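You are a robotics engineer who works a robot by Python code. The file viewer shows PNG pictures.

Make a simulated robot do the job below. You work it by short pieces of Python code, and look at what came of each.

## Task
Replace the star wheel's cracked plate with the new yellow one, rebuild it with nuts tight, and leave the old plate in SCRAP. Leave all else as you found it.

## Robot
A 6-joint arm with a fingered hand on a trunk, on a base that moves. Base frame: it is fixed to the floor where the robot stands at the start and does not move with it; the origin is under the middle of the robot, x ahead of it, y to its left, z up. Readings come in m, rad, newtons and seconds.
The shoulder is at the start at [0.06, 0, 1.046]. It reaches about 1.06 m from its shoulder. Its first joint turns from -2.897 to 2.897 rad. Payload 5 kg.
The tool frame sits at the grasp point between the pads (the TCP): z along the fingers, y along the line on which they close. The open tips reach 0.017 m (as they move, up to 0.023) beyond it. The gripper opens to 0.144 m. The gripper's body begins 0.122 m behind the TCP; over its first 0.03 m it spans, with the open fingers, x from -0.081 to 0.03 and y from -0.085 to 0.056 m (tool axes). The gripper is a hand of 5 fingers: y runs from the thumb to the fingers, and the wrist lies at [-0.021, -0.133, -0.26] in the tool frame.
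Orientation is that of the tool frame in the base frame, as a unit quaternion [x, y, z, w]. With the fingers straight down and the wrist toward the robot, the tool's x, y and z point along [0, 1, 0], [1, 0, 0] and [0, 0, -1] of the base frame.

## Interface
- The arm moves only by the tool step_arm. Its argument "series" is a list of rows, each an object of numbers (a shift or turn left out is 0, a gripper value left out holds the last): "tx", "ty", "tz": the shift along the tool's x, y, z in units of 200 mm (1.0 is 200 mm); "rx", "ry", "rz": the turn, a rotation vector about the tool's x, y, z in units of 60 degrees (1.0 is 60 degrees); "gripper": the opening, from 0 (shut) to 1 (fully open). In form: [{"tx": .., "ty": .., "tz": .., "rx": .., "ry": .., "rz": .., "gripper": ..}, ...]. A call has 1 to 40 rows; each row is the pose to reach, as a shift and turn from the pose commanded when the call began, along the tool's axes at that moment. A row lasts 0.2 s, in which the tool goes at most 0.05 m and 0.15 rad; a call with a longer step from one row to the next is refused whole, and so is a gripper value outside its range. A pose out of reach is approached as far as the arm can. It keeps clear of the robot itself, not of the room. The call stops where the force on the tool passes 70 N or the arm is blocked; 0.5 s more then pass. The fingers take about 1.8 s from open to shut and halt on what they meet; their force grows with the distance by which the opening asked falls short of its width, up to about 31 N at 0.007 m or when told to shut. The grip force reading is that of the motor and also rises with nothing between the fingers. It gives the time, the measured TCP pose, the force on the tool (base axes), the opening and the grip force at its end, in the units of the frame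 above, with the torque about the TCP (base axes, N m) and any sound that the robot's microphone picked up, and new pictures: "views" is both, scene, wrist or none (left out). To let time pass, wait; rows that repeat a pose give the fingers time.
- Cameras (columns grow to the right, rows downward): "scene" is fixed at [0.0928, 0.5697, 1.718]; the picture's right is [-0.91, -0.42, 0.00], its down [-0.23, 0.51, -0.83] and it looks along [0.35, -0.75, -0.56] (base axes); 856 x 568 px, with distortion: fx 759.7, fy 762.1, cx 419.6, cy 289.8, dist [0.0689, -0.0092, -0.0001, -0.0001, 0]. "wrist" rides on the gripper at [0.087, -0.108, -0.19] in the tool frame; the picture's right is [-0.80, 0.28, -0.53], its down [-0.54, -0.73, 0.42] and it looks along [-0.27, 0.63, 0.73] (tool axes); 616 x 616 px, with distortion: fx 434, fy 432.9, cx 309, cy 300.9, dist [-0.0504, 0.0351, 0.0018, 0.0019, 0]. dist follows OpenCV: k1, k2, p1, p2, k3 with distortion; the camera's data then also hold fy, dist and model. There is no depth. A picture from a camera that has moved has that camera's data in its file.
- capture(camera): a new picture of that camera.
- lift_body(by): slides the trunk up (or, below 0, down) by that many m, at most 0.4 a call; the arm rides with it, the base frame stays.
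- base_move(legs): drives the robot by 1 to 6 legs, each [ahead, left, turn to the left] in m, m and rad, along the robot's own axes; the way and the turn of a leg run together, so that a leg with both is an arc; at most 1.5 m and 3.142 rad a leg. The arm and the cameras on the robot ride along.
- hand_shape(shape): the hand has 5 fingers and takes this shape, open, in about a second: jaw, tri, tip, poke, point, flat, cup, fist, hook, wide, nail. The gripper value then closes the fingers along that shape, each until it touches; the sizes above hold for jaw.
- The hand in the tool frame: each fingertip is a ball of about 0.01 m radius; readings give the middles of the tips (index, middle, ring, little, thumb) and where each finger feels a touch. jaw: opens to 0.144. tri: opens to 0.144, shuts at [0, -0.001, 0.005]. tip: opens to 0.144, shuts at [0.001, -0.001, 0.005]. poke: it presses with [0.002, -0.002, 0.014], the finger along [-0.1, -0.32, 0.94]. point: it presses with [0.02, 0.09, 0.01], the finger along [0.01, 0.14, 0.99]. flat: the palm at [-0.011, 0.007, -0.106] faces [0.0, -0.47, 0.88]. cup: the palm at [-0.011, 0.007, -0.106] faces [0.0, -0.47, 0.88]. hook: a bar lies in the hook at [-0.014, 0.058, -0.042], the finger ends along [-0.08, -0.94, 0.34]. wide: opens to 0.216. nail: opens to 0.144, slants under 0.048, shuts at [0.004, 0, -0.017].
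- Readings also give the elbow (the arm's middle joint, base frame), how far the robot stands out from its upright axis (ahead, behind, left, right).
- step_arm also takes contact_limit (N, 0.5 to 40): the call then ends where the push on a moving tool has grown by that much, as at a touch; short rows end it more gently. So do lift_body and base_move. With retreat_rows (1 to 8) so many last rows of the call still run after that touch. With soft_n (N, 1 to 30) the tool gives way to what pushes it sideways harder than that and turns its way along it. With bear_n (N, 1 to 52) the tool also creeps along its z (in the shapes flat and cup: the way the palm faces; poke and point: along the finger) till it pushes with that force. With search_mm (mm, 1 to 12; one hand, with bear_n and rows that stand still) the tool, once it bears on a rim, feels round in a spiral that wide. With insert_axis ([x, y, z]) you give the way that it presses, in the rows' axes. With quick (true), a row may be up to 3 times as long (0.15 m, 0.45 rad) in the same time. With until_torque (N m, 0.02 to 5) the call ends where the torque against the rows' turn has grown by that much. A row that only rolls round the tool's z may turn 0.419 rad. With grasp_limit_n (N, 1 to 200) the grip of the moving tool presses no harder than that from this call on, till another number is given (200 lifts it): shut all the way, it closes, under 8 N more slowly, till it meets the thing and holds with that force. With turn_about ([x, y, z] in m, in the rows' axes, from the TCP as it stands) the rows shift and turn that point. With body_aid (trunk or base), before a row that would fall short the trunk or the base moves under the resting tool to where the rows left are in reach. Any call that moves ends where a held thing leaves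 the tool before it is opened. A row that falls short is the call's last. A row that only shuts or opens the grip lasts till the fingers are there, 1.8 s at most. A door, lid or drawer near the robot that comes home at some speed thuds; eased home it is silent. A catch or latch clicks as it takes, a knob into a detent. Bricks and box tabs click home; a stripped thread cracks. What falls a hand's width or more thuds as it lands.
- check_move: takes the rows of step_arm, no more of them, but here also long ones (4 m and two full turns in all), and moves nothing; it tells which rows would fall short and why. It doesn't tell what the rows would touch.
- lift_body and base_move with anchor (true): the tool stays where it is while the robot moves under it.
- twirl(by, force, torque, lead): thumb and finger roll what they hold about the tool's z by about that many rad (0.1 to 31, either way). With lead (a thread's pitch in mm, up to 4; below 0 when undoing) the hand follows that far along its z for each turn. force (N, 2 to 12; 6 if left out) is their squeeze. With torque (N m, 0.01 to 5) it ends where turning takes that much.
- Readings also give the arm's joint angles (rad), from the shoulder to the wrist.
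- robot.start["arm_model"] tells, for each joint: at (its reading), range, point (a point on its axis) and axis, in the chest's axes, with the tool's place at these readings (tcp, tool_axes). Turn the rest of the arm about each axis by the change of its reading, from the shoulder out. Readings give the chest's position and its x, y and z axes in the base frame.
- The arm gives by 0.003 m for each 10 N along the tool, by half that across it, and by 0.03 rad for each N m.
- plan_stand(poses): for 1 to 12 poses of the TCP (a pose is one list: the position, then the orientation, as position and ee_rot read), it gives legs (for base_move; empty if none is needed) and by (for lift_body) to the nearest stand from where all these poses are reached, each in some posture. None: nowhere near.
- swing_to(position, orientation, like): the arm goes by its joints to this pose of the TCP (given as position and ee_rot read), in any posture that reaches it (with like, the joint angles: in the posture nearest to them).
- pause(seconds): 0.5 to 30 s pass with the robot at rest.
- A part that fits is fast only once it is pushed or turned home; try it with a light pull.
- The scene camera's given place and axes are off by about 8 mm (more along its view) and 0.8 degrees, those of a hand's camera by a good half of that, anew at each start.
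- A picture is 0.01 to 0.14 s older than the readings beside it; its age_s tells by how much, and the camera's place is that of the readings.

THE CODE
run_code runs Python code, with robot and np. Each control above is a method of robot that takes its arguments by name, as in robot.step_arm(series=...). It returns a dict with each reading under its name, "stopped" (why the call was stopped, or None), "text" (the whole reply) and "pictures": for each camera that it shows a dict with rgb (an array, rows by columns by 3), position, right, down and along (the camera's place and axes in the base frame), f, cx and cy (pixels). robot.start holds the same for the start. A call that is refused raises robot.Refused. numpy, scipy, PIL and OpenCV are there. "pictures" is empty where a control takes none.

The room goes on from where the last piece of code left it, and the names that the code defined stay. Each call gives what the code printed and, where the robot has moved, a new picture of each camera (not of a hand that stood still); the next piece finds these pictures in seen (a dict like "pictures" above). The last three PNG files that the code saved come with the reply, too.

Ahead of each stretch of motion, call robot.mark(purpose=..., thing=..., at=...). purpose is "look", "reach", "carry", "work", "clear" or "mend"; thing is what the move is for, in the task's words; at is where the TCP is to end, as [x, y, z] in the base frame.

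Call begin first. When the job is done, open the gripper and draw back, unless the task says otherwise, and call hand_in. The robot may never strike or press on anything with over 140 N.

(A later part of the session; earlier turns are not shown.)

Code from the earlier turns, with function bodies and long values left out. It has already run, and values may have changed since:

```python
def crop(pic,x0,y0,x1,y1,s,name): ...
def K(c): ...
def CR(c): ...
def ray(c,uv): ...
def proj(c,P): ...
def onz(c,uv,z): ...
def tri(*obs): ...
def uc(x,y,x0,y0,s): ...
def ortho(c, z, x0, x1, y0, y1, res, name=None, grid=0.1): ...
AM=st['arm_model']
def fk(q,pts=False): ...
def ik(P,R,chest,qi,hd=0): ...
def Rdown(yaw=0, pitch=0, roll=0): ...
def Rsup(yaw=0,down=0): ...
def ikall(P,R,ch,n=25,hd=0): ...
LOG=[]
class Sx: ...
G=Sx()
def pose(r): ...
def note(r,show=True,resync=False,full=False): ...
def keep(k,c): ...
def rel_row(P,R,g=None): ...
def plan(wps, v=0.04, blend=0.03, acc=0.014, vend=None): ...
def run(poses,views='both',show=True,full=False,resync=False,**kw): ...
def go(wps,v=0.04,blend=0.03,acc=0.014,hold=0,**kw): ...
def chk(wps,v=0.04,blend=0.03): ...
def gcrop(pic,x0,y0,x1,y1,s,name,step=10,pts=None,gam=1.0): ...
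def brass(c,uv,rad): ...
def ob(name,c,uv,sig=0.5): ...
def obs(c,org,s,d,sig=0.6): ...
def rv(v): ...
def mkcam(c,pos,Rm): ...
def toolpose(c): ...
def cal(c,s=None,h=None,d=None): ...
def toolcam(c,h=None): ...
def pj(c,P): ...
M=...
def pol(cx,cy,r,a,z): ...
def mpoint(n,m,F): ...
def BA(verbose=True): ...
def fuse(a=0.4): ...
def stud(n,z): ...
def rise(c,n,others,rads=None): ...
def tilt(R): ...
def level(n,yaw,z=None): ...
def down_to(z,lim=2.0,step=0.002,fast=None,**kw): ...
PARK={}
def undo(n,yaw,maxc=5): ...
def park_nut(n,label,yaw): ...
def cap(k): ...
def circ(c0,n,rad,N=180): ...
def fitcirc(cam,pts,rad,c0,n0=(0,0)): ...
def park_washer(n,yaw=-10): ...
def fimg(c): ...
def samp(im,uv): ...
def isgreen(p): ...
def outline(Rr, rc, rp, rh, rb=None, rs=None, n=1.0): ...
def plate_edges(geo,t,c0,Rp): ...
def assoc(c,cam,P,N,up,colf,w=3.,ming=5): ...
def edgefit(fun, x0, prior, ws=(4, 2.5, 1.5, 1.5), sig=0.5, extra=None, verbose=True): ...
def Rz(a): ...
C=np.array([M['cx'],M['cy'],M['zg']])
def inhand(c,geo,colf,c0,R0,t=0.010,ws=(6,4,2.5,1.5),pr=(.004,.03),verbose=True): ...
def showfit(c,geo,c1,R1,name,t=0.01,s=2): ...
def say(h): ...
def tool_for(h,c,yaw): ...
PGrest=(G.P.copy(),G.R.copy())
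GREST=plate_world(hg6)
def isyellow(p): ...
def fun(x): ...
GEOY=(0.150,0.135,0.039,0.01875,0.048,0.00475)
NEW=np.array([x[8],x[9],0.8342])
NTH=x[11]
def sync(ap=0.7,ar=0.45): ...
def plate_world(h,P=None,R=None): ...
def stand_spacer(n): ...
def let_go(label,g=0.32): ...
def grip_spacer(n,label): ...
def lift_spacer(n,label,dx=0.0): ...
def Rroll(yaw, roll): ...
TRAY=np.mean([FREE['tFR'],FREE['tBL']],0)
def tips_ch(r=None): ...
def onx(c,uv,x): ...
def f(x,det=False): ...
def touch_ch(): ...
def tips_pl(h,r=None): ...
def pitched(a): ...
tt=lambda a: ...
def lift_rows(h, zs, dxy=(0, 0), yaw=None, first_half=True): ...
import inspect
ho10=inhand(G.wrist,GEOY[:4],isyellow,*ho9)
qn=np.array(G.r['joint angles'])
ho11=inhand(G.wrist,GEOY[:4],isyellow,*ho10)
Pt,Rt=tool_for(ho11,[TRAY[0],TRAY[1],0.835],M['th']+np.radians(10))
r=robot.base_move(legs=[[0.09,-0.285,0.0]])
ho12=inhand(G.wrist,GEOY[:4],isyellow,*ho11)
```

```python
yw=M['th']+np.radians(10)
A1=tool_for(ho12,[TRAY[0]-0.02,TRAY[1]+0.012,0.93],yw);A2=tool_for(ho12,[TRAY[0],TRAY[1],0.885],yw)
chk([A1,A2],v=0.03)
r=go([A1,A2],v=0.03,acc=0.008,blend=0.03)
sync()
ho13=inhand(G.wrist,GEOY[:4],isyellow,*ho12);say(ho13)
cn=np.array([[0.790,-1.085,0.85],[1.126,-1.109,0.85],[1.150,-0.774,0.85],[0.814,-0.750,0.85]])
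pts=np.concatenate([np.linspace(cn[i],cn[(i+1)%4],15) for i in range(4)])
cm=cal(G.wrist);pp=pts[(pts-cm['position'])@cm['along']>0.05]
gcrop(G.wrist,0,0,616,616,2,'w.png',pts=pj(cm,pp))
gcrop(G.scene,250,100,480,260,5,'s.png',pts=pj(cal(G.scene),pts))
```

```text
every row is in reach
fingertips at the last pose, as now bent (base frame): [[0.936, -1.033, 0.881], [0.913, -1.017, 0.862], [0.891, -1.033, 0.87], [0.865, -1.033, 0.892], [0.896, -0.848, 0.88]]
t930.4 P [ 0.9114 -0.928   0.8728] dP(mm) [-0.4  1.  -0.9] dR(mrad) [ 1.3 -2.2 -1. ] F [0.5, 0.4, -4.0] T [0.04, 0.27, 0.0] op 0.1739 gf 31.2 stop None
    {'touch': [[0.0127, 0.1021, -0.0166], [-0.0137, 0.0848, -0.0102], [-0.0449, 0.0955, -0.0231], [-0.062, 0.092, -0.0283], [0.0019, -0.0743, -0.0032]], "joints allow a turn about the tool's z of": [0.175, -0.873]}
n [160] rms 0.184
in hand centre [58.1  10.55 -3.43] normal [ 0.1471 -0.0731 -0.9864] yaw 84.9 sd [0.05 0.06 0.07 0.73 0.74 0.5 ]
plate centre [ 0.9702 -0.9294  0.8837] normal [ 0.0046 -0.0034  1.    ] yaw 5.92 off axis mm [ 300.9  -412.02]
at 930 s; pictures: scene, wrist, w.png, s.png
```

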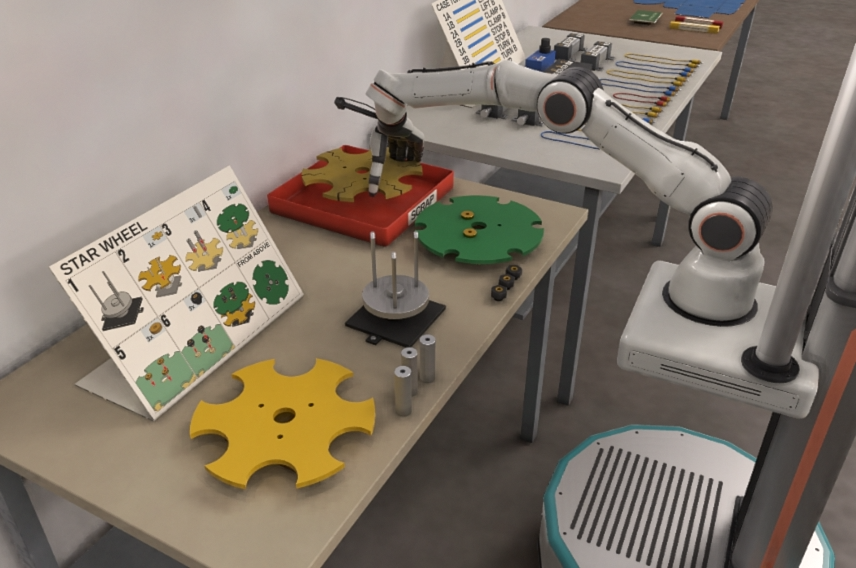

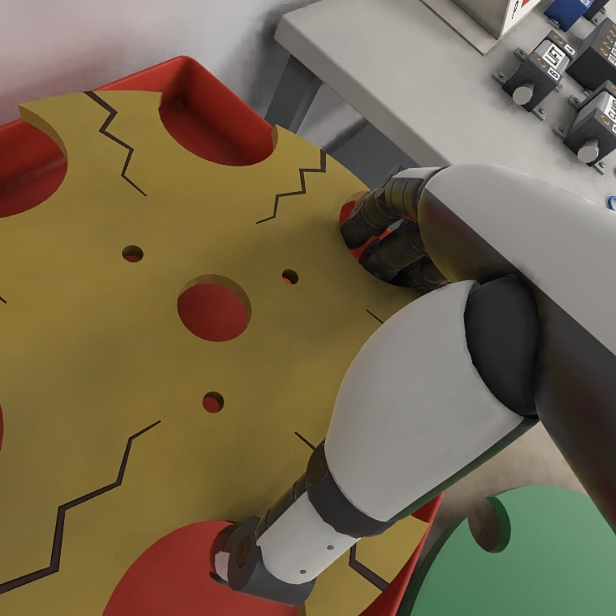

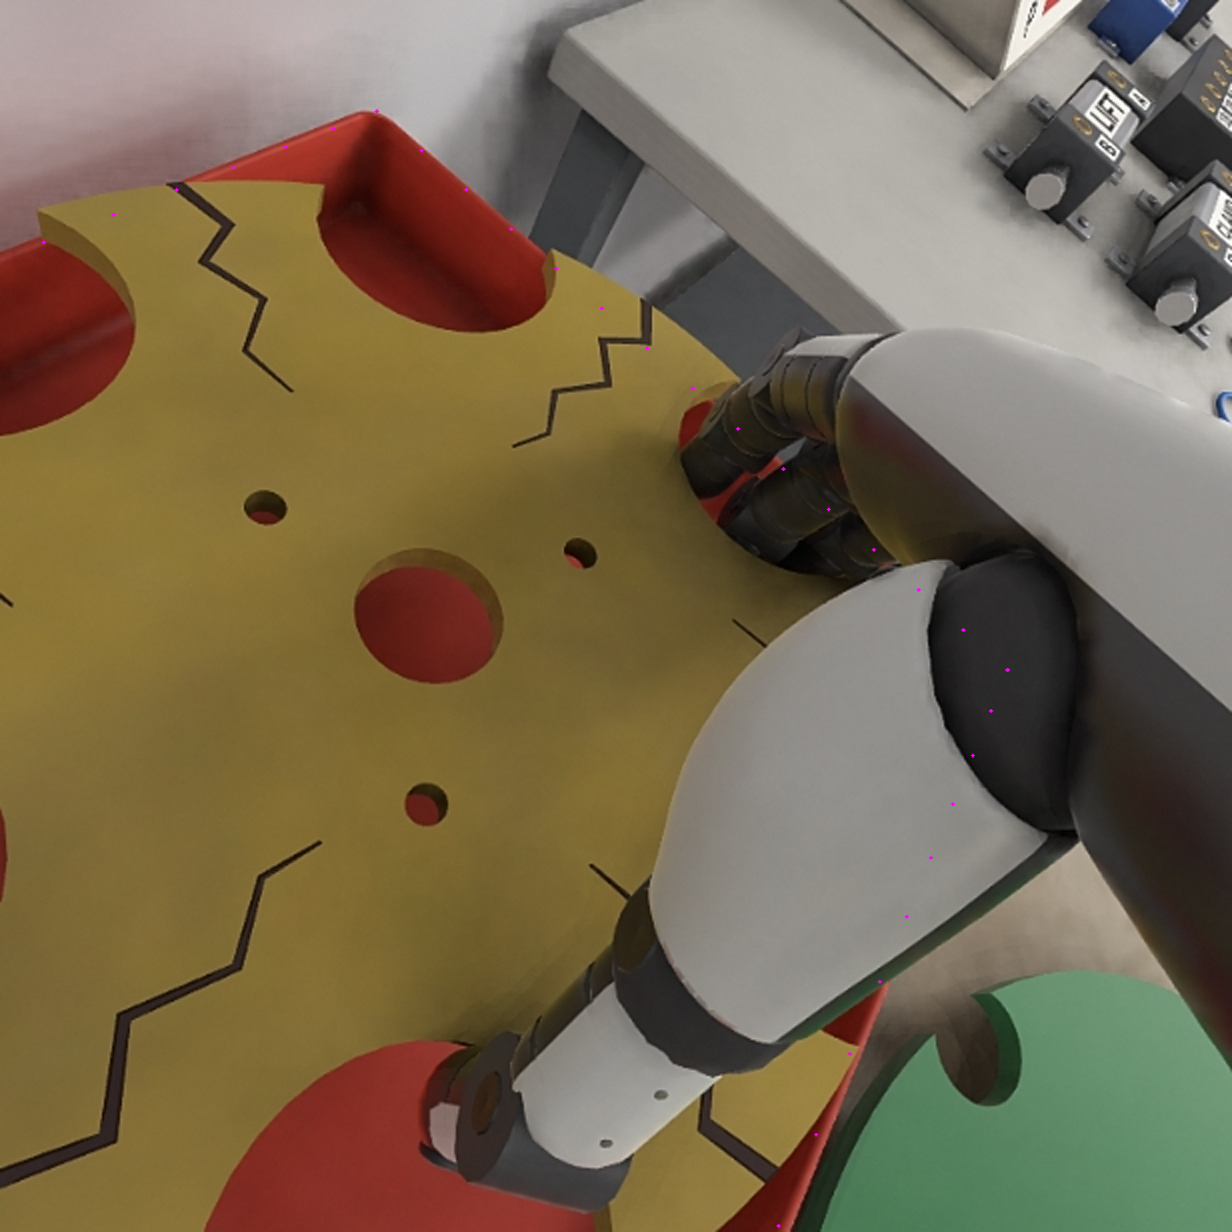

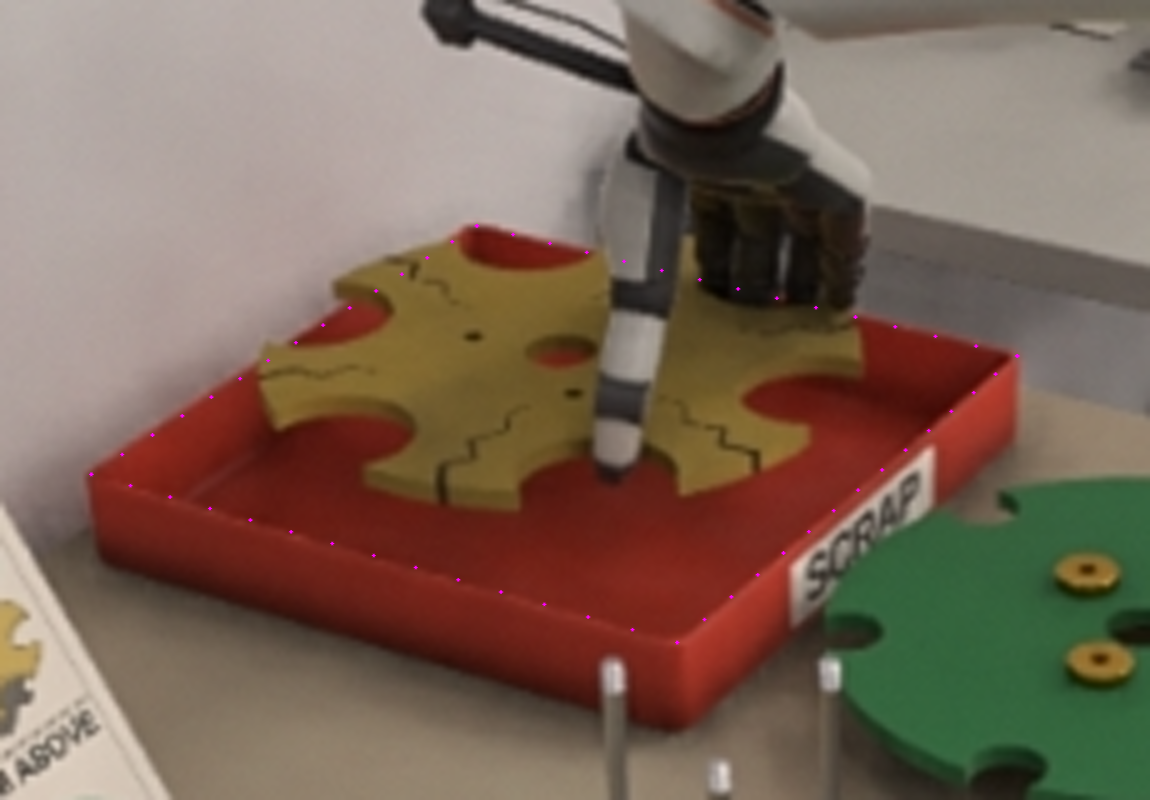

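```python
cw,Rw=plate_world(ho13)
mf=G.Pa+G.Ra@np.array(G.r['fingertips'][1]);u=(cw-mf);u[2]=0;u/=np.linalg.norm(u)
ax=np.cross([0,0,1],u)   # positive turn about ax lowers the +u side
def tp(z,deg):
    R_=rv(ax*np.radians(deg))@Rz(yw)@ho13[1].T;return np.array([TRAY[0],TRAY[1],z])-R_@ho13[0],R_
print(u,(rv(ax*0.08)@u))
ps=[tp(z,d) for z,d in zip([0.880,0.874,0.867,0.860,0.853,0.846,0.840,0.835,0.831,0.828,0.825,0.822,0.819,0.816],[.5,1.3,2.1,2.9,3.7,4.2,4.5,4.5,4.5,4.5,4.5,4.5,4.5,4.5])]
r=run(ps,contact_limit=4)
sync()
ho14=inhand(G.wrist,GEOY[:4],isyellow,*ho13);say(ho14);tips_pl(ho14)
print(G.Pa+np.array(G.r['fingertips'])@G.Ra.T)
```

```text
[0.537  0.8436 0.    ] [ 0.5353  0.8409 -0.0799]
t933.7 P [ 0.9107 -0.9297  0.8194] dP(mm) [0. 0. 0.] dR(mrad) [0. 0. 0.] F [0.0, 0.6, -3.0] T [-0.13, 0.27, 0.02] op 0.1743 gf 30.8 stop stopped in row 12: the force on the tool changed by as much as was asked; the commanded pose now lies on the row's line, as far along as the tool got
    {'touch': [[0.0137, 0.1017, -0.0169], [-0.0157, 0.0859, -0.0072], [-0.0455, 0.0954, -0.0234], [-0.0618, 0.0918, -0.0275], [0.0007, -0.0742, -0.0024]], "joints allow a turn about the tool's z of": [0.175, -0.873], 'stopped in row 12': "the force on the tool changed by as much as was asked; the commanded pose now lies on the row's line, as far along as the tool got"}
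n [149] rms 0.203
in hand centre [57.94 10.54 -3.39] normal [ 0.1478 -0.0738 -0.9863] yaw 84.92 sd [0.05 0.06 0.07 0.74 0.7  0.53]
plate centre [ 0.9691 -0.9295  0.8285] normal [0.0439 0.0765 0.9961] yaw 5.76 off axis mm [ 299.88 -412.1 ]
I tip [-43.7  99.1  -1.4] touch [-37.5  95.1   0.1] r 37.1
M tip [-65.   82.3 -21.7] touch [-66.5  80.8 -12.7] r 36.1
R tip [-88.5  94.3 -14.5] touch [-97.4  93.9  -1.8] r 37.7
L tip [-114.9   92.7    7.2] touch [-114.3   91.9    0.1] r 53.1
T tip [-64.1 -87.7  -5.2] touch [-63.7 -79.9  -3.2] r 37.2
[[ 0.9359 -1.0323  0.8365]
 [ 0.9122 -1.0193  0.8161]
 [ 0.8904 -1.033   0.8254]
 [ 0.865  -1.0324  0.8483]
 [ 0.8961 -0.8494  0.8204]]
at 934 s; pictures: scene, wrist
```

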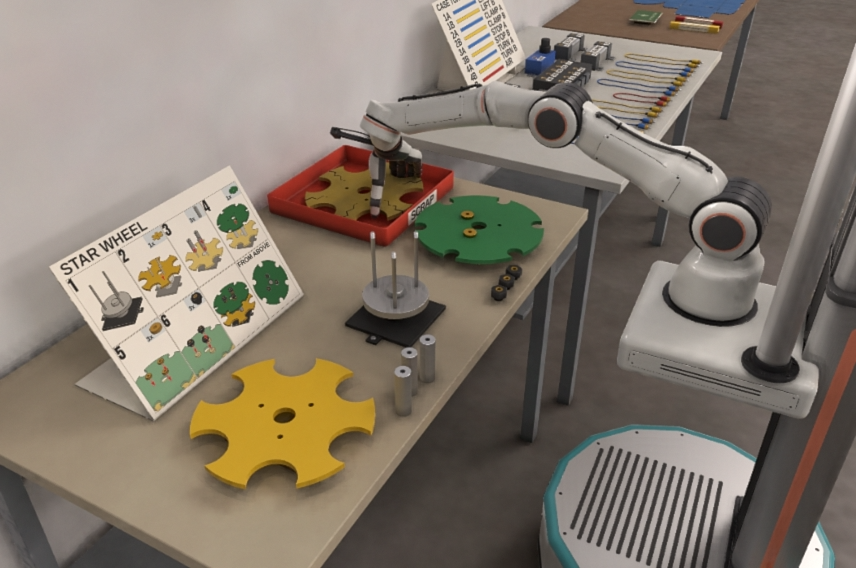

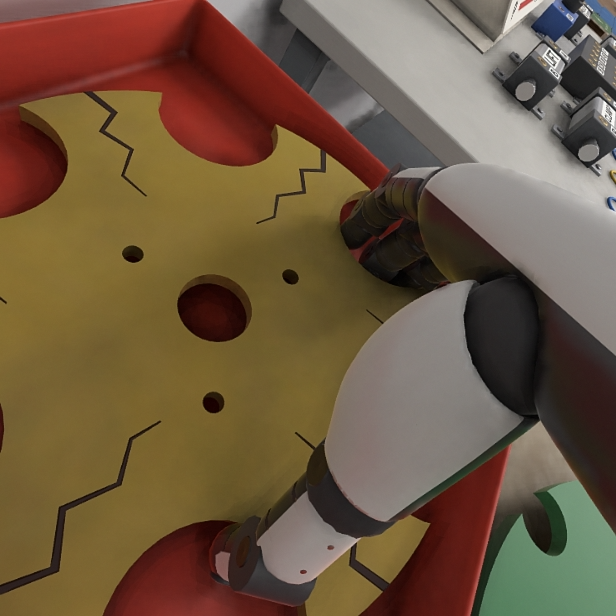

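```python
robot.mark(purpose='clear',thing='cracked plate',at=[float(v) for v in G.P+[0,0,0.09]])
P_,R_=G.P.copy(),G.R.copy()
r=run([(P_,R_,g) for g in (0.72,0.77,0.80,0.83,0.86,0.89,0.92,0.95)])
print(r['fingertips'],r.get('touch'));print([k for k in r])
```

```text
t937.0 P [ 0.9112 -0.9293  0.8211] dP(mm) [0.4 0.5 1.2] dR(mrad) [12.9 -2.8 -0.8] F [-0.4, 0.2, 0.1] T [0.01, 0.01, -0.03] op 0.2042 gf 0.0 stop None
    {'mean force': [-0.06, -0.02, -1.01], "joints allow a turn about the tool's z of": [0.175, -0.873]}
[[0.0088, 0.1118, -0.0189], [-0.0155, 0.1128, -0.0178], [-0.04, 0.1141, -0.0233], [-0.064, 0.1059, -0.0492], [0.0003, -0.1135, -0.0184]] None
['stopped', 'text', 'clock', 'position', 'ee_rot', 'ft_force', 'mean force', 'wrist_torque', 'opening', 'grip_force', 'shape', 'fingertips', 'joint angles', 'elbow', "joints allow a turn about the tool's z of", 'trunk travel left (down, up)', 'robot x, y, heading', 'stands out', 'chest position', 'chest axes', 'pictures']
at 937 s; pictures: scene, wrist
```

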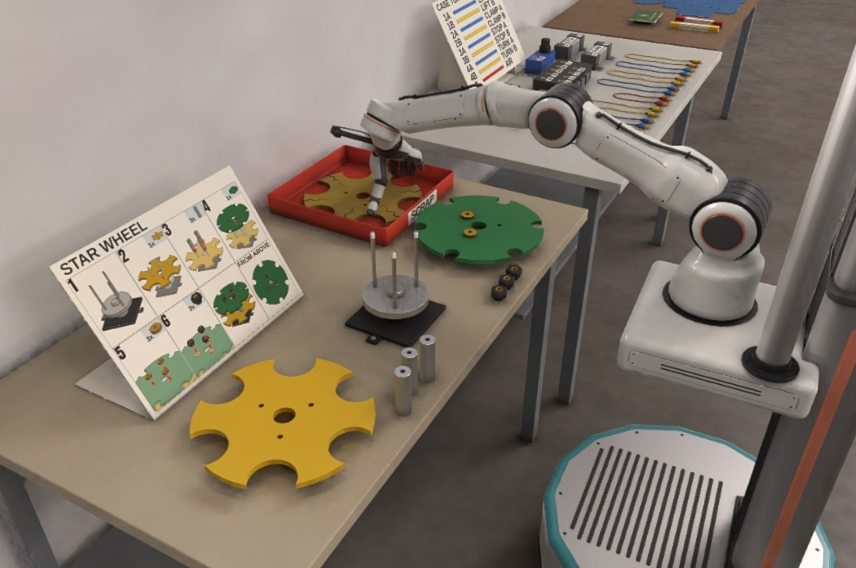

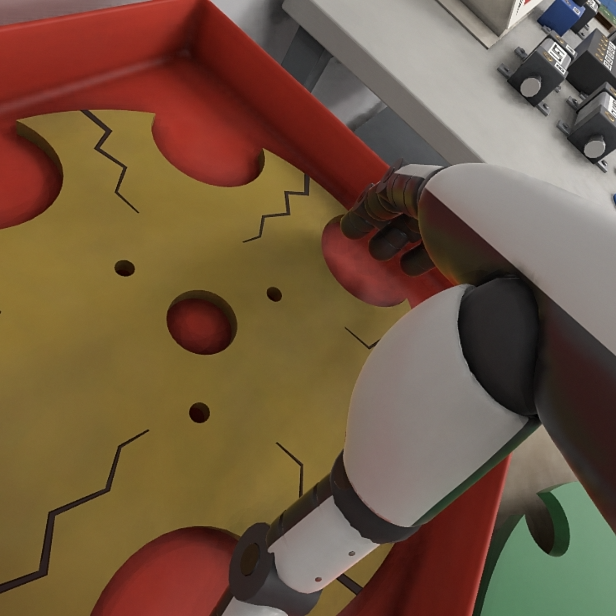

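```python
last=None
for i,l in enumerate(LOG):
    key=(l.get('shape'),round(l['opening'],2))
    if key!=last and l.get('shape') in('tri','jaw',None):
        print(i,l['clock'],l.get('shape'),l['opening'],l['grip_force'],np.round(np.array(l['fingertips'])*1e3).astype(int).tolist())
    last=key
print(NEW,NTH,PARK,PGrest,GREST)
```

```text
0 2.6 jaw 0.1438 0.1 [[8, 81, 4], [-16, 82, 6], [-38, 82, 0], [-61, 80, -26], [0, -83, 3]]
44 805.5 jaw 0.1369 0.1 [[9, 82, 5], [-16, 80, 6], [-40, 72, 2], [-62, 66, -20], [0, -82, 4]]
47 811.8 jaw 0.123 1.1 [[9, 74, 5], [-16, 71, 5], [-39, 71, 1], [-60, 66, -20], [0, -75, 4]]
53 830.2 jaw 0.1358 0.0 [[9, 83, 4], [-16, 82, 5], [-39, 82, 0], [-59, 76, -24], [0, -83, 3]]
55 836.0 tri 0.1359 0.0 [[11, 82, 5], [-12, 81, 5], [-36, -13, -72], [-52, -13, -81], [0, -83, 3]]
56 839.2 tri 0.0454 0.1 [[13, 33, 5], [-12, 33, 6], [-36, -11, -79], [-52, -12, -86], [0, -35, 4]]
58 843.4 tri 0.0187 9.4 [[14, 18, 6], [-12, 19, 6], [-36, -8, -87], [-52, -9, -95], [0, -21, 4]]
62 853.0 tri 0.0456 0.1 [[11, 33, 6], [-12, 33, 6], [-36, -9, -80], [-52, -11, -89], [0, -35, 3]]
65 859.8 tri 0.0172 6.3 [[13, 17, 6], [-13, 18, 7], [-35, -10, -84], [-51, -10, -92], [0, -22, 4]]
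69 869.4 tri 0.0444 0.0 [[13, 33, 6], [-13, 33, 6], [-35, -10, -79], [-52, -11, -87], [0, -35, 4]]
72 876.2 tri 0.0192 9.5 [[13, 17, 5], [-13, 19, 5], [-35, -9, -86], [-50, -10, -96], [0, -22, 4]]
76 885.9 tri 0.045 0.0 [[13, 32, 6], [-11, 33, 6], [-35, -9, -80], [-52, -11, -89], [1, -36, 4]]
[ 0.6946 -0.1567  0.8342] -0.06925392082258221 {'nR': array([ 0.5049, -0.7533,  0.8217]), 'nL': array([ 0.506 , -0.7105,  0.8238]), 'nB': array([ 0.5059, -0.6659,  0.8214]), 'sL': array([ 0.536 , -0.2847,  0.886 ]), 'sR': array([ 0.5476, -0.3314,  0.8852]), 'sB': array([ 0.5344, -0.3769,  0.8864])} (array([ 0.6716, -0.9495,  0.8311]), array([[ 0.8953,  0.4453, -0.0163],
       [ 0.4454, -0.8953,  0.0098],
       [-0.0102, -0.016 , -0.9998]])) (array([ 0.634 , -0.8761,  0.8339]), array([[ 0.8334,  0.5526, -0.001 ],
       [-0.5526,  0.8334,  0.0007],
       [ 0.0012, -0.0001,  1.    ]]))
at 937 s; pictures: none, as the robot has not moved
```

```python
YN=np.degrees(NTH)-60
dn=np.array([np.cos(np.radians(YN)),np.sin(np.radians(YN)),0])
ch=np.array([-0.04,-0.455,1.046]);qq=np.array([-0.112,0.469,0,1.712,-1.0,1.243,1.717])
for c_,z in [(NEW,0.832),(NEW,0.92),(NEW,1.02),((NEW+C)/2,1.02),(C,1.02),(C,0.88)]:
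    qq,e_=ik(np.r_[c_[:2]+0.057*dn[:2],z],Rdown(YN),ch,qq);print(np.round(qq,2),round(e_,4))
```

```text
[-0.52  1.    0.    0.93 -1.13  1.57  1.38] 0.0
[-0.52  0.93  0.    0.85 -1.18  1.74  1.22] 0.0
[-0.52  0.93  0.    0.6  -1.32  2.01  0.93] 0.0
[-0.28  0.57  0.    1.2  -1.12  1.56  1.1 ] 0.0
[ 0.01  0.45  0.    1.38 -1.01  1.28  1.  ] 0.0
[ 0.01  0.58  0.    1.54 -1.05  1.01  1.31] 0.0
at 937 s; pictures: none, as the robot has not moved
```

```python
sync()
W1=(G.P+[-0.005,0.003,0.08],G.R);W2=(np.array([0.80,-0.72,1.06]),Rdown(YN))
robot.mark(purpose='clear',thing='cracked plate',at=[float(v) for v in W2[0]])
r=go([W1,W2],v=0.045,views=None)
robot.mark(purpose='reach',thing='new yellow plate',at=[float(v) for v in np.r_[NEW[:2]+0.057*dn[:2],0.832]])
r=robot.base_move(legs=[[-0.089,0.285,0.0]]);note(r,resync=True);print(r['robot x, y, heading'],r['chest position'])
r=robot.hand_shape(shape='tri');note(r,resync=True);G.g=1.0
```

```text
t939.9 P [ 0.799  -0.7207  1.0613] dP(mm) [-1.  -0.7  1.3] dR(mrad) [-5.4 -3.3 -2.7] F [0.1, -0.5, -0.1] T [-0.01, -0.01, 0.04] op 0.2043 gf 0.0 stop None
    {"joints allow a turn about the tool's z of": [0.524, -2.618]}
t942.2 P [ 0.7102 -0.4324  1.0615] dP(mm) [0. 0. 0.] dR(mrad) [0. 0. 0.] F [-0.1, -0.1, -0.2] T [-0.01, -0.02, 0.01] op 0.2043 gf 0.1 stop None
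[-0.0429, -0.4561, -0.007] [-0.0397, -0.4534, 1.0468]
t943.1 P [ 0.7102 -0.4325  1.0616] dP(mm) [0. 0. 0.] dR(mrad) [0. 0. 0.] F [-0.3, 0.5, 0.0] T [-0.04, -0.01, -0.02] op 0.1372 gf 0.1 stop None
at 943 s; pictures: scene, wrist
```

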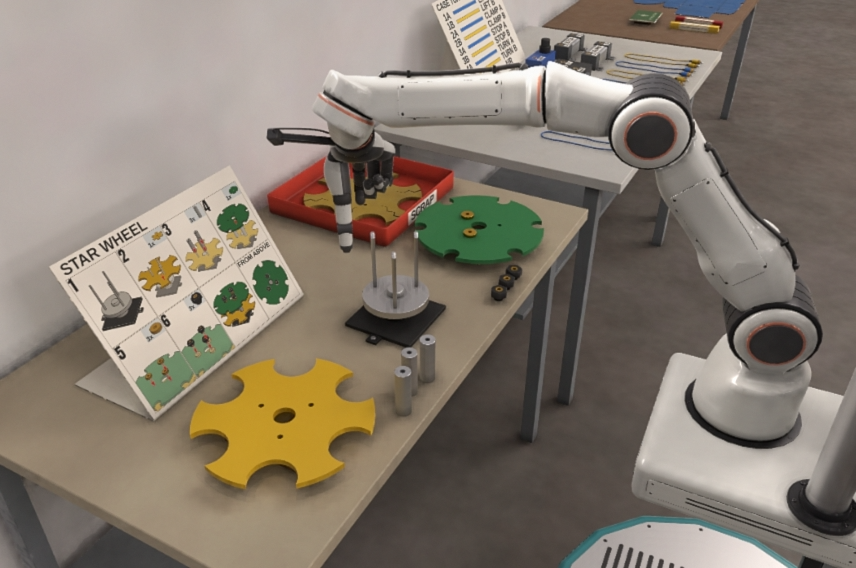

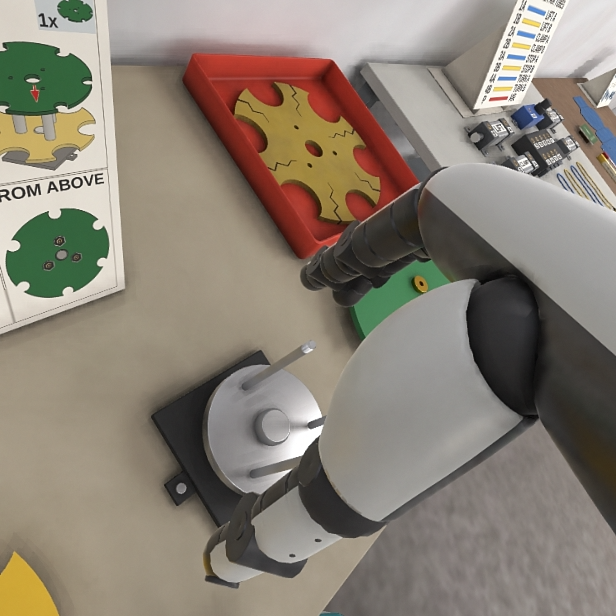

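```python
sync(1,1)
pts=np.array([stud(n,z) for n in('nB','nL','nR') for z in (0.985,0.8597)]+[[C[0],C[1],0.8697]])
gcrop(G.wrist,190,320,350,520,5,'w0.png',pts=pj(cal(G.wrist),pts))
PN=np.r_[NEW[:2]+0.059*dn[:2],0.868]
r=go([(PN+[0,-0.06,0.12],Rdown(YN),0.7),(PN,Rdown(YN),0.64)],v=0.045,blend=0.06)
sync()
print(r['fingertips'])
hn0=inhand(G.wrist,GEOY[:4],isyellow,G.Ra.T@(NEW-G.Pa),G.Ra.T@Rz(NTH));say(hn0)
showfit(G.wrist,GEOY,*hn0,'w.png')
```

```text
Traceback (most recent call last):
  File "code84", line 4, in <module>
    gcrop(G.wrist,190,320,350,520,5,'w0.png',pts=pj(cal(G.wrist),pts))
    ~~~~~^^^^^^^^^^^^^^^^^^^^^^^^^^^^^^^^^^^^^^^^^^^^^^^^^^^^^^^^^^^^^
  File "code10", line 10, in gcrop
    cv2.circle(c,(int(round(((u-x0+.5)*s-.5)*8)),int(round(((v-y0+.5)*s-.5)*8))),10,(255,0,255),-1,cv2.LINE_AA,3)
    ~~~~~~~~~~^^^^^^^^^^^^^^^^^^^^^^^^^^^^^^^^^^^^^^^^^^^^^^^^^^^^^^^^^^^^^^^^^^^^^^^^^^^^^^^^^^^^^^^^^^^^^^^^^^^
cv2.error: OpenCV(4.12.0) :-1: error: (-5:Bad argument) in function 'circle'
> Overload resolution failed:
>  - Can't parse 'center'. Sequence item with index 1 has a wrong type
>  - Can't parse 'center'. Sequence item with index 1 has a wrong type
at 943 s; pictures: none, as the robot has not moved
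```

```python
cap('wrist');sync(1,1)
pts=np.array([stud(n,z) for n in('nB','nL','nR') for z in (0.985,0.8597)]+[[C[0],C[1],0.8697]])
gcrop(G.wrist,190,320,350,520,5,'w0.png',pts=pj(cal(G.wrist),pts))
PN=np.r_[NEW[:2]+0.059*dn[:2],0.868]
r=go([(PN+[0,-0.06,0.13],Rdown(YN),0.7),(PN,Rdown(YN),0.64)],v=0.045,blend=0.06)
sync()
print(r['fingertips'])
hn0=inhand(G.wrist,GEOY[:4],isyellow,G.Ra.T@(NEW-G.Pa),G.Ra.T@Rz(NTH));say(hn0)
showfit(G.wrist,GEOY,*hn0,'w.png')
```

```text
t946.6 P [ 0.7208 -0.2107  0.8649] dP(mm) [ 0.3 -1.  -3.1] dR(mrad) [ 0.5 -1.9 -2.7] F [0.3, 0.1, -1.0] T [0.0, 0.01, 0.02] op 0.0945 gf 0.0 stop None
    {"joints allow a turn about the tool's z of": [0.349, -1.222]}
[[0.0118, 0.0562, 0.0061], [-0.0117, 0.0563, 0.0065], [-0.0348, -0.0098, -0.0772], [-0.0523, -0.0123, -0.0878], [-0.0007, -0.0577, 0.0048]]
n [117] rms 0.22
in hand centre [ -1.42 -58.88  30.84] normal [ 0.0003  0.0038 -1.    ] yaw 60.0 sd [0.08 0.07 0.2  1.62 1.07 0.62]
plate centre [ 0.6943 -0.1585  0.8344] normal [ 0.0001 -0.0035  1.    ] yaw -4.04 off axis mm [ 25.04 358.85]
at 947 s; pictures: scene, wrist, w0.png, w.png
```

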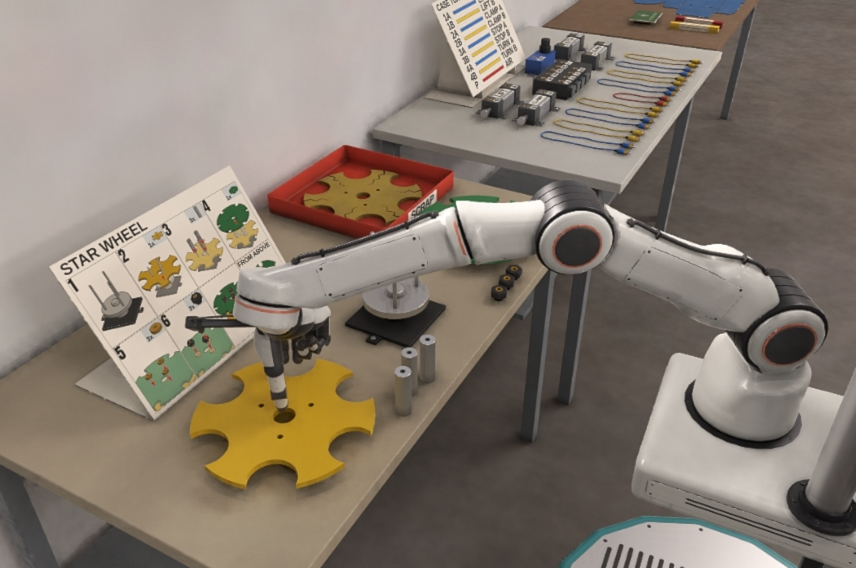

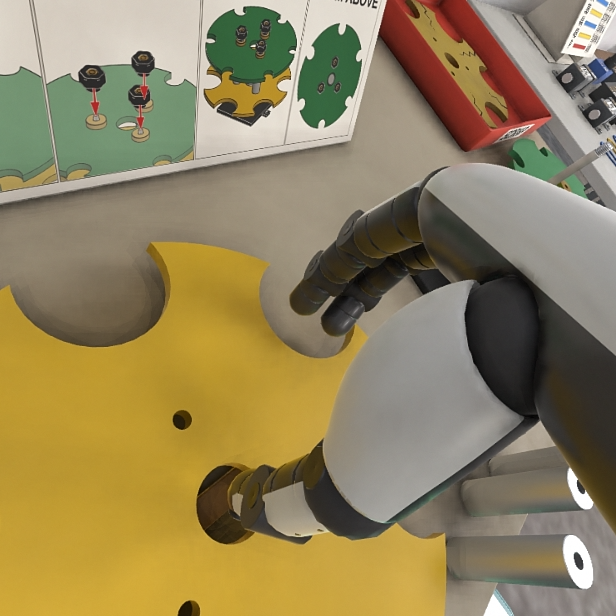

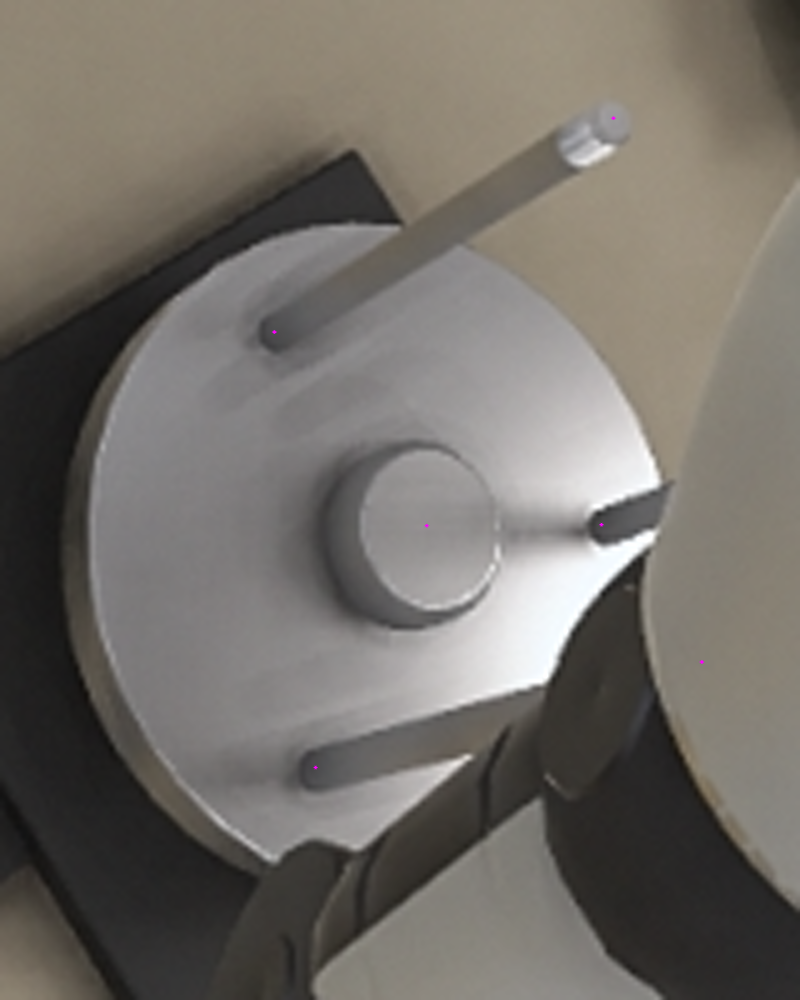

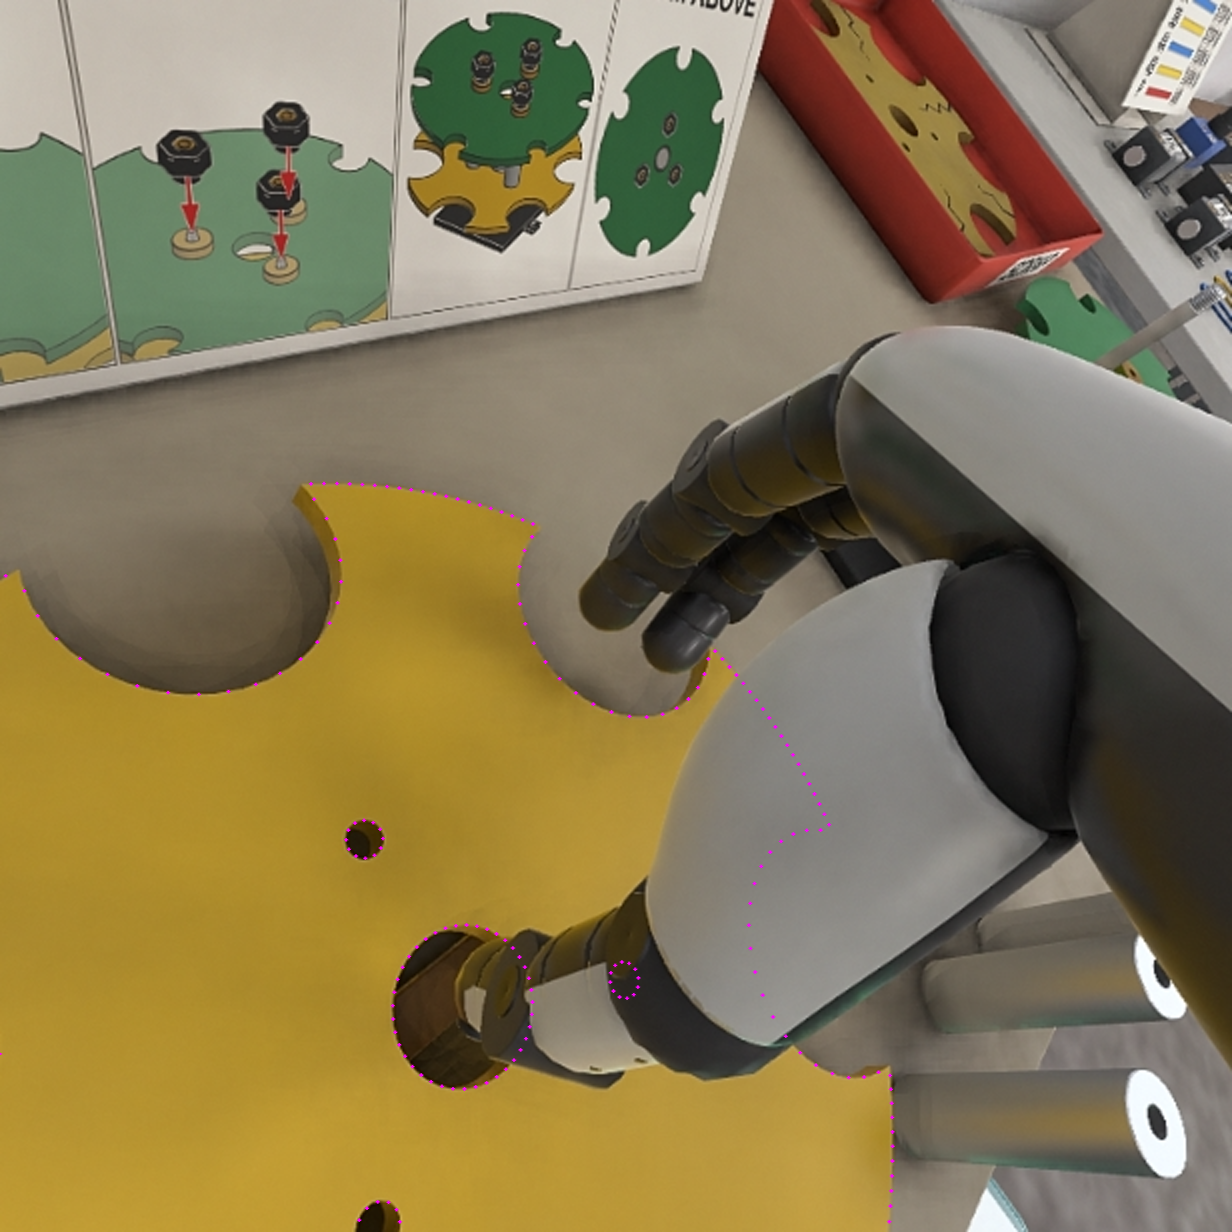

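```python
Pa_=G.P.copy();d_=G.R@np.array([-0.0012,0,0.0326]);Rn=Rdown(YN)
ps=[(Pa_+d_*[min(1,3*a),min(1,3*a),a],Rn) for a in (0.15,0.32,0.48,0.62,0.74,0.84,0.92,1.0)]
r=run(ps,contact_limit=3)
sync()
hn1=inhand(G.wrist,GEOY[:4],isyellow,hn0[0]-np.array([-0.0012,0,0.0326]),hn0[1]);say(hn1);print(r['fingertips'],r.get('touch'))
```

```text
t948.8 P [ 0.7194 -0.2107  0.8332] dP(mm) [-0.6  0.3 -0.3] dR(mrad) [ 0.5 -1.9 -2.7] F [0.1, 0.7, 0.3] T [-0.02, 0.04, -0.02] op 0.0946 gf 0.1 stop None
    {"joints allow a turn about the tool's z of": [0.349, -1.222]}
n [118] rms 0.233
in hand centre [  0.33 -59.35  -0.91] normal [ 0.0011  0.0042 -1.    ] yaw 60.0 sd [0.07 0.07 0.17 1.41 0.94 0.58]
plate centre [ 0.6941 -0.1574  0.8345] normal [ 0.0007 -0.0029  1.    ] yaw -4.06 off axis mm [ 24.88 360.  ]
[[0.0118, 0.0562, 0.0061], [-0.0117, 0.0563, 0.0065], [-0.0348, -0.0098, -0.0772], [-0.0523, -0.0123, -0.0878], [-0.0007, -0.0577, 0.0048]] None
at 949 s; pictures: scene, wrist
```

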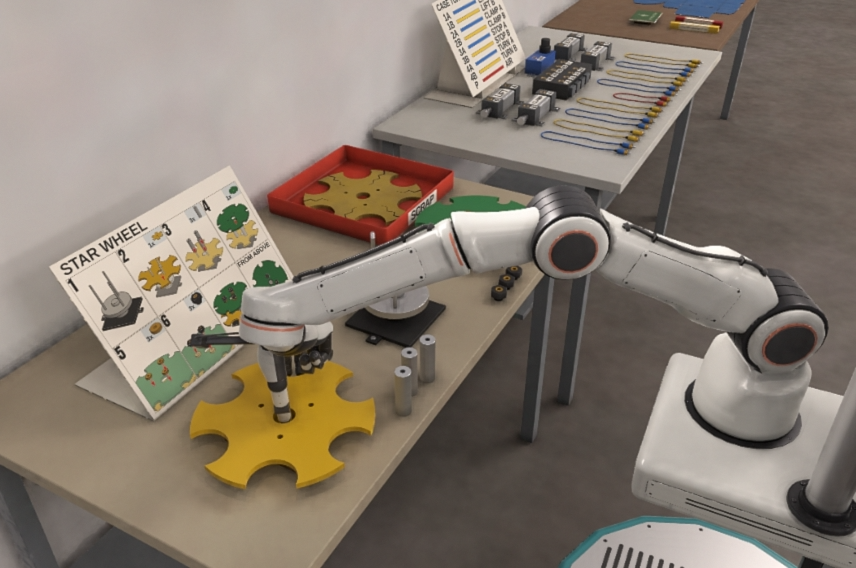

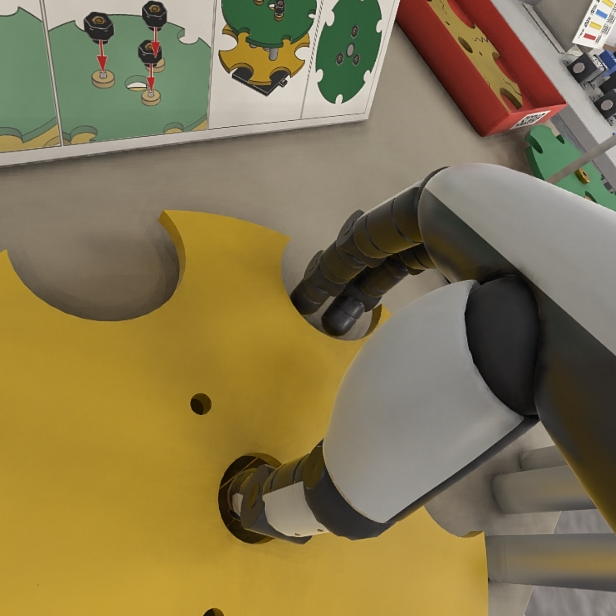

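```python
P_,R_=G.P+[0,0,-0.0005],G.R.copy()
r=run([(P_,R_,0.57),(P_,R_,0.52),(P_,R_,0.0),(P_,R_),(P_,R_),(P_,R_)],grasp_limit_n=200)
sync()
hn2=inhand(G.wrist,GEOY[:4],isyellow,*hn1);say(hn2)
def tips_in(h):
    for nm,t,tc in zip('IMRLT',G.r['fingertips'],G.r.get('touch',[None]*5)):
        f=lambda p:np.round(((np.array(p)-h[0])@np.c_[np.cross(np.cross(h[1][:,2],[1,0,0]),h[1][:,2]),np.cross(np.cross(h[1][:,2],[0,1,0]),h[1][:,2]),h[1][:,2]])*1e3,1)
        print(nm,f(t),None if tc is None else f(tc))
tips_in(hn2)
```

```text
t951.0 P [ 0.7202 -0.2101  0.8334] dP(mm) [0.3 0.9 0.3] dR(mrad) [ 2.1  1.5 -2. ] F [0.5, -1.8, 0.7] T [0.05, 0.08, 0.03] op 0.0723 gf 30.9 stop None
    {'mean force': [0.27, -0.66, -0.05], 'touch': [[0.0143, 0.0409, 0.0062], [-0.0149, 0.0409, 0.0052], None, None, [-0.0001, -0.0408, 0.0042]], "joints allow a turn about the tool's z of": [0.349, -1.222]}
n [115] rms 0.198
in hand centre [  0.19 -60.51  -1.29] normal [ 0.0015  0.0021 -1.    ] yaw 59.81 sd [0.07 0.06 0.15 1.31 0.83 0.53]
plate centre [ 0.6938 -0.1561  0.8348] normal [ 0.0018 -0.002   1.    ] yaw -4.25 off axis mm [ 24.58 361.29]
I [ 12.1 108.   -7. ] [ 14.1 101.4  -7.3]
M [-12.1 108.7  -6.3] [-15.1 101.4  -6.3]
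R [-36.   52.8  92.2] None
L [-53.2  51.5  98.5] None
T [-0.2 11.3 -5.1] [-0.3 19.7 -5.4]
at 951 s; pictures: scene, wrist
```

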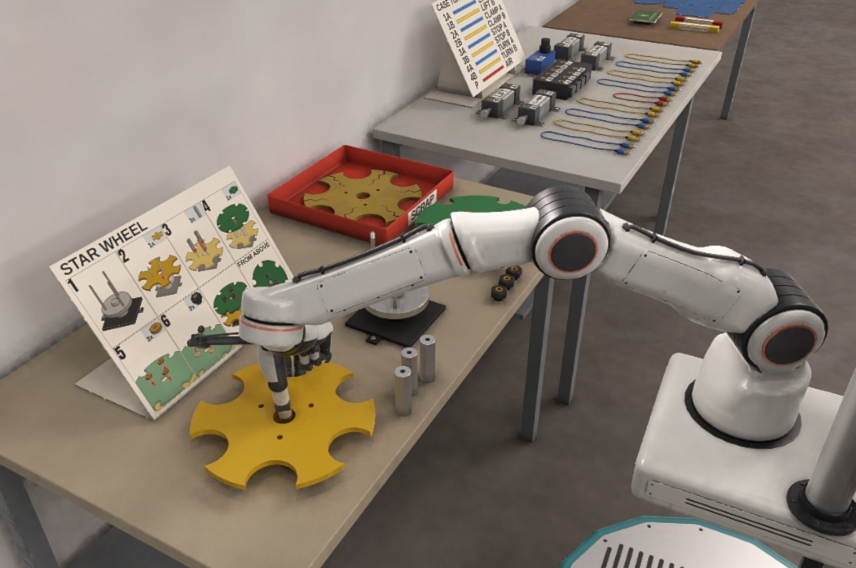

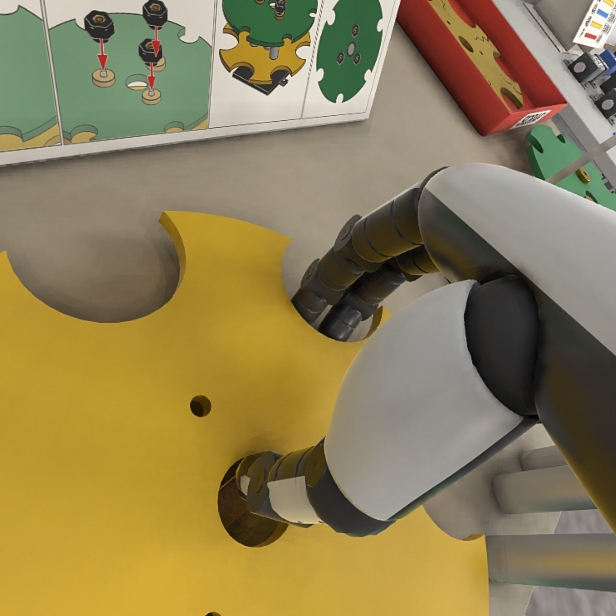

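```python
robot.mark(purpose='carry',thing='new yellow plate',at=[float(v) for v in tool_for(hn2,[C[0],C[1],0.884],M['th'])[0]])
P_,R_=G.P.copy(),G.R.copy()
r=run([(P_+[0,0,z],R_) for z in (0.002,0.006,0.012,0.018,0.022)])
sync()
hn3=inhand(G.wrist,GEOY[:4],isyellow,*hn2);say(hn3);tips_in(hn3)
```

```text
t952.4 P [ 0.7191 -0.2107  0.856 ] dP(mm) [-0.9  0.   0.6] dR(mrad) [ 0.2 -1.2 -1.6] F [0.5, -0.3, -4.8] T [-0.14, -0.12, -0.01] op 0.0713 gf 31.5 stop None
    {'touch': [[0.0135, 0.041, 0.0064], [-0.0147, 0.0408, 0.0061], None, None, [-0.0006, -0.0419, 0.0039]], "joints allow a turn about the tool's z of": [0.349, -1.222]}
n [112] rms 0.19
in hand centre [  0.24 -60.96  -0.27] normal [-0.0034 -0.0096 -0.9999] yaw 59.75 sd [0.07 0.07 0.16 1.36 0.88 0.55]
plate centre [ 0.6926 -0.1559  0.856 ] normal [-0.0093  0.007   0.9999] yaw -4.27 off axis mm [ 23.34 361.47]
I [ 12.8 107.9  -6.7] [ 13.2 101.9  -7.7]
M [-11.9 107.7  -6.6] [-15.  101.7  -7.3]
R [-37.   55.2  92.8] None
L [-52.8  53.1  99.2] None
T [-0.3 11.7 -4.2] [-0.9 19.  -4.4]
at 952 s; pictures: scene, wrist
```

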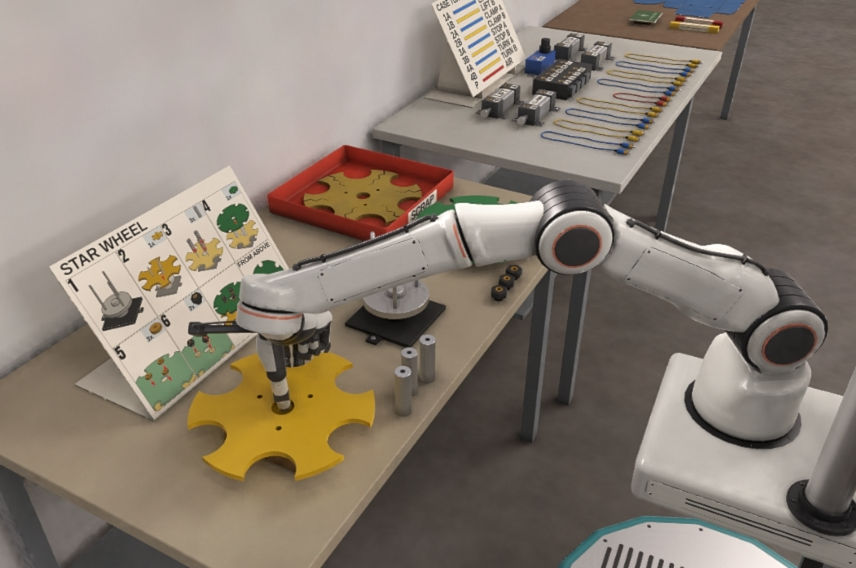

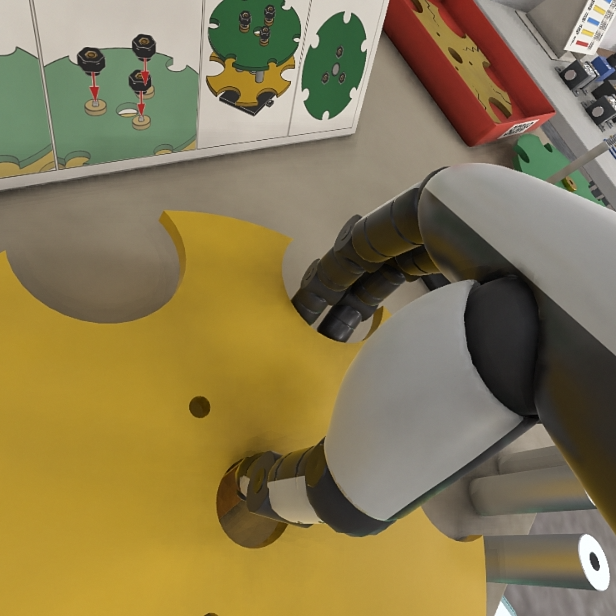

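```python
tf=lambda h,xy,z:tool_for(h,[xy[0],xy[1],z],M['th'])
wps=[tf(hn3,NEW[:2]+[-0.002,0],0.95),tf(hn3,NEW[:2]+[-0.01,-0.12],1.025),tf(hn3,C[:2],1.022),tf(hn3,C[:2],1.003)]
r=go(wps,v=0.035,acc=0.009,blend=0.04)
sync()
hn4=inhand(G.wrist,GEOY[:4],isyellow,*hn3);say(hn4);tips_in(hn4)
cm=cal(G.wrist)
pts=np.concatenate([circ(stud(n,0.985),0.003) for n in('nB','nL','nR')]) if False else np.array([stud(n,0.985) for n in('nB','nL','nR')])
print(pj(cm,pts));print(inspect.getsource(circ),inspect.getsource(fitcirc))
gcrop(G.wrist,150,360,310,616,5,'w.png',pts=pj(cm,pts))
```

```text
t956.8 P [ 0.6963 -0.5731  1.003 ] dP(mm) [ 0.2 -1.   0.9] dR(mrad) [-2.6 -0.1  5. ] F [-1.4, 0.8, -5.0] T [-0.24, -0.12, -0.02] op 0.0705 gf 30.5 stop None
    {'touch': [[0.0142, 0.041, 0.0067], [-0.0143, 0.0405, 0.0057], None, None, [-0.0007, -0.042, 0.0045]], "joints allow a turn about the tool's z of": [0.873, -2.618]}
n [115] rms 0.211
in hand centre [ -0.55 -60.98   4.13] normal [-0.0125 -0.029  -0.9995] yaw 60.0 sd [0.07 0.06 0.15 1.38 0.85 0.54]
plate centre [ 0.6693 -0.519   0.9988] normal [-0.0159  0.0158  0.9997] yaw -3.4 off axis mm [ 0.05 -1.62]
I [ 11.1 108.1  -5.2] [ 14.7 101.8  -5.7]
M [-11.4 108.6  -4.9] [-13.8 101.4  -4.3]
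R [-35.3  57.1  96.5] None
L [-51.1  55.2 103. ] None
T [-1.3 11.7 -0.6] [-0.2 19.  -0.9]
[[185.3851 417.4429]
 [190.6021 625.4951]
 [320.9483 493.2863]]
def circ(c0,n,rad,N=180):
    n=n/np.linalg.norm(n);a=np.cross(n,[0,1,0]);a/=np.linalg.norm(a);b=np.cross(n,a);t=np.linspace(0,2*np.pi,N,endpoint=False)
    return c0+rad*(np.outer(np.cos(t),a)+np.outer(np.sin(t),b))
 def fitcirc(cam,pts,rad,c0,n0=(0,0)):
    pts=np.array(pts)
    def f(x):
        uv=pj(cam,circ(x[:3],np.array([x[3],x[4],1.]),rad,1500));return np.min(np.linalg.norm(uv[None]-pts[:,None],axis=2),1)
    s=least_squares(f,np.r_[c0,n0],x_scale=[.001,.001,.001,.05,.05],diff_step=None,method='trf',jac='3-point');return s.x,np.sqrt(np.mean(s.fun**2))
at 957 s; pictures: scene, wrist, w.png
```

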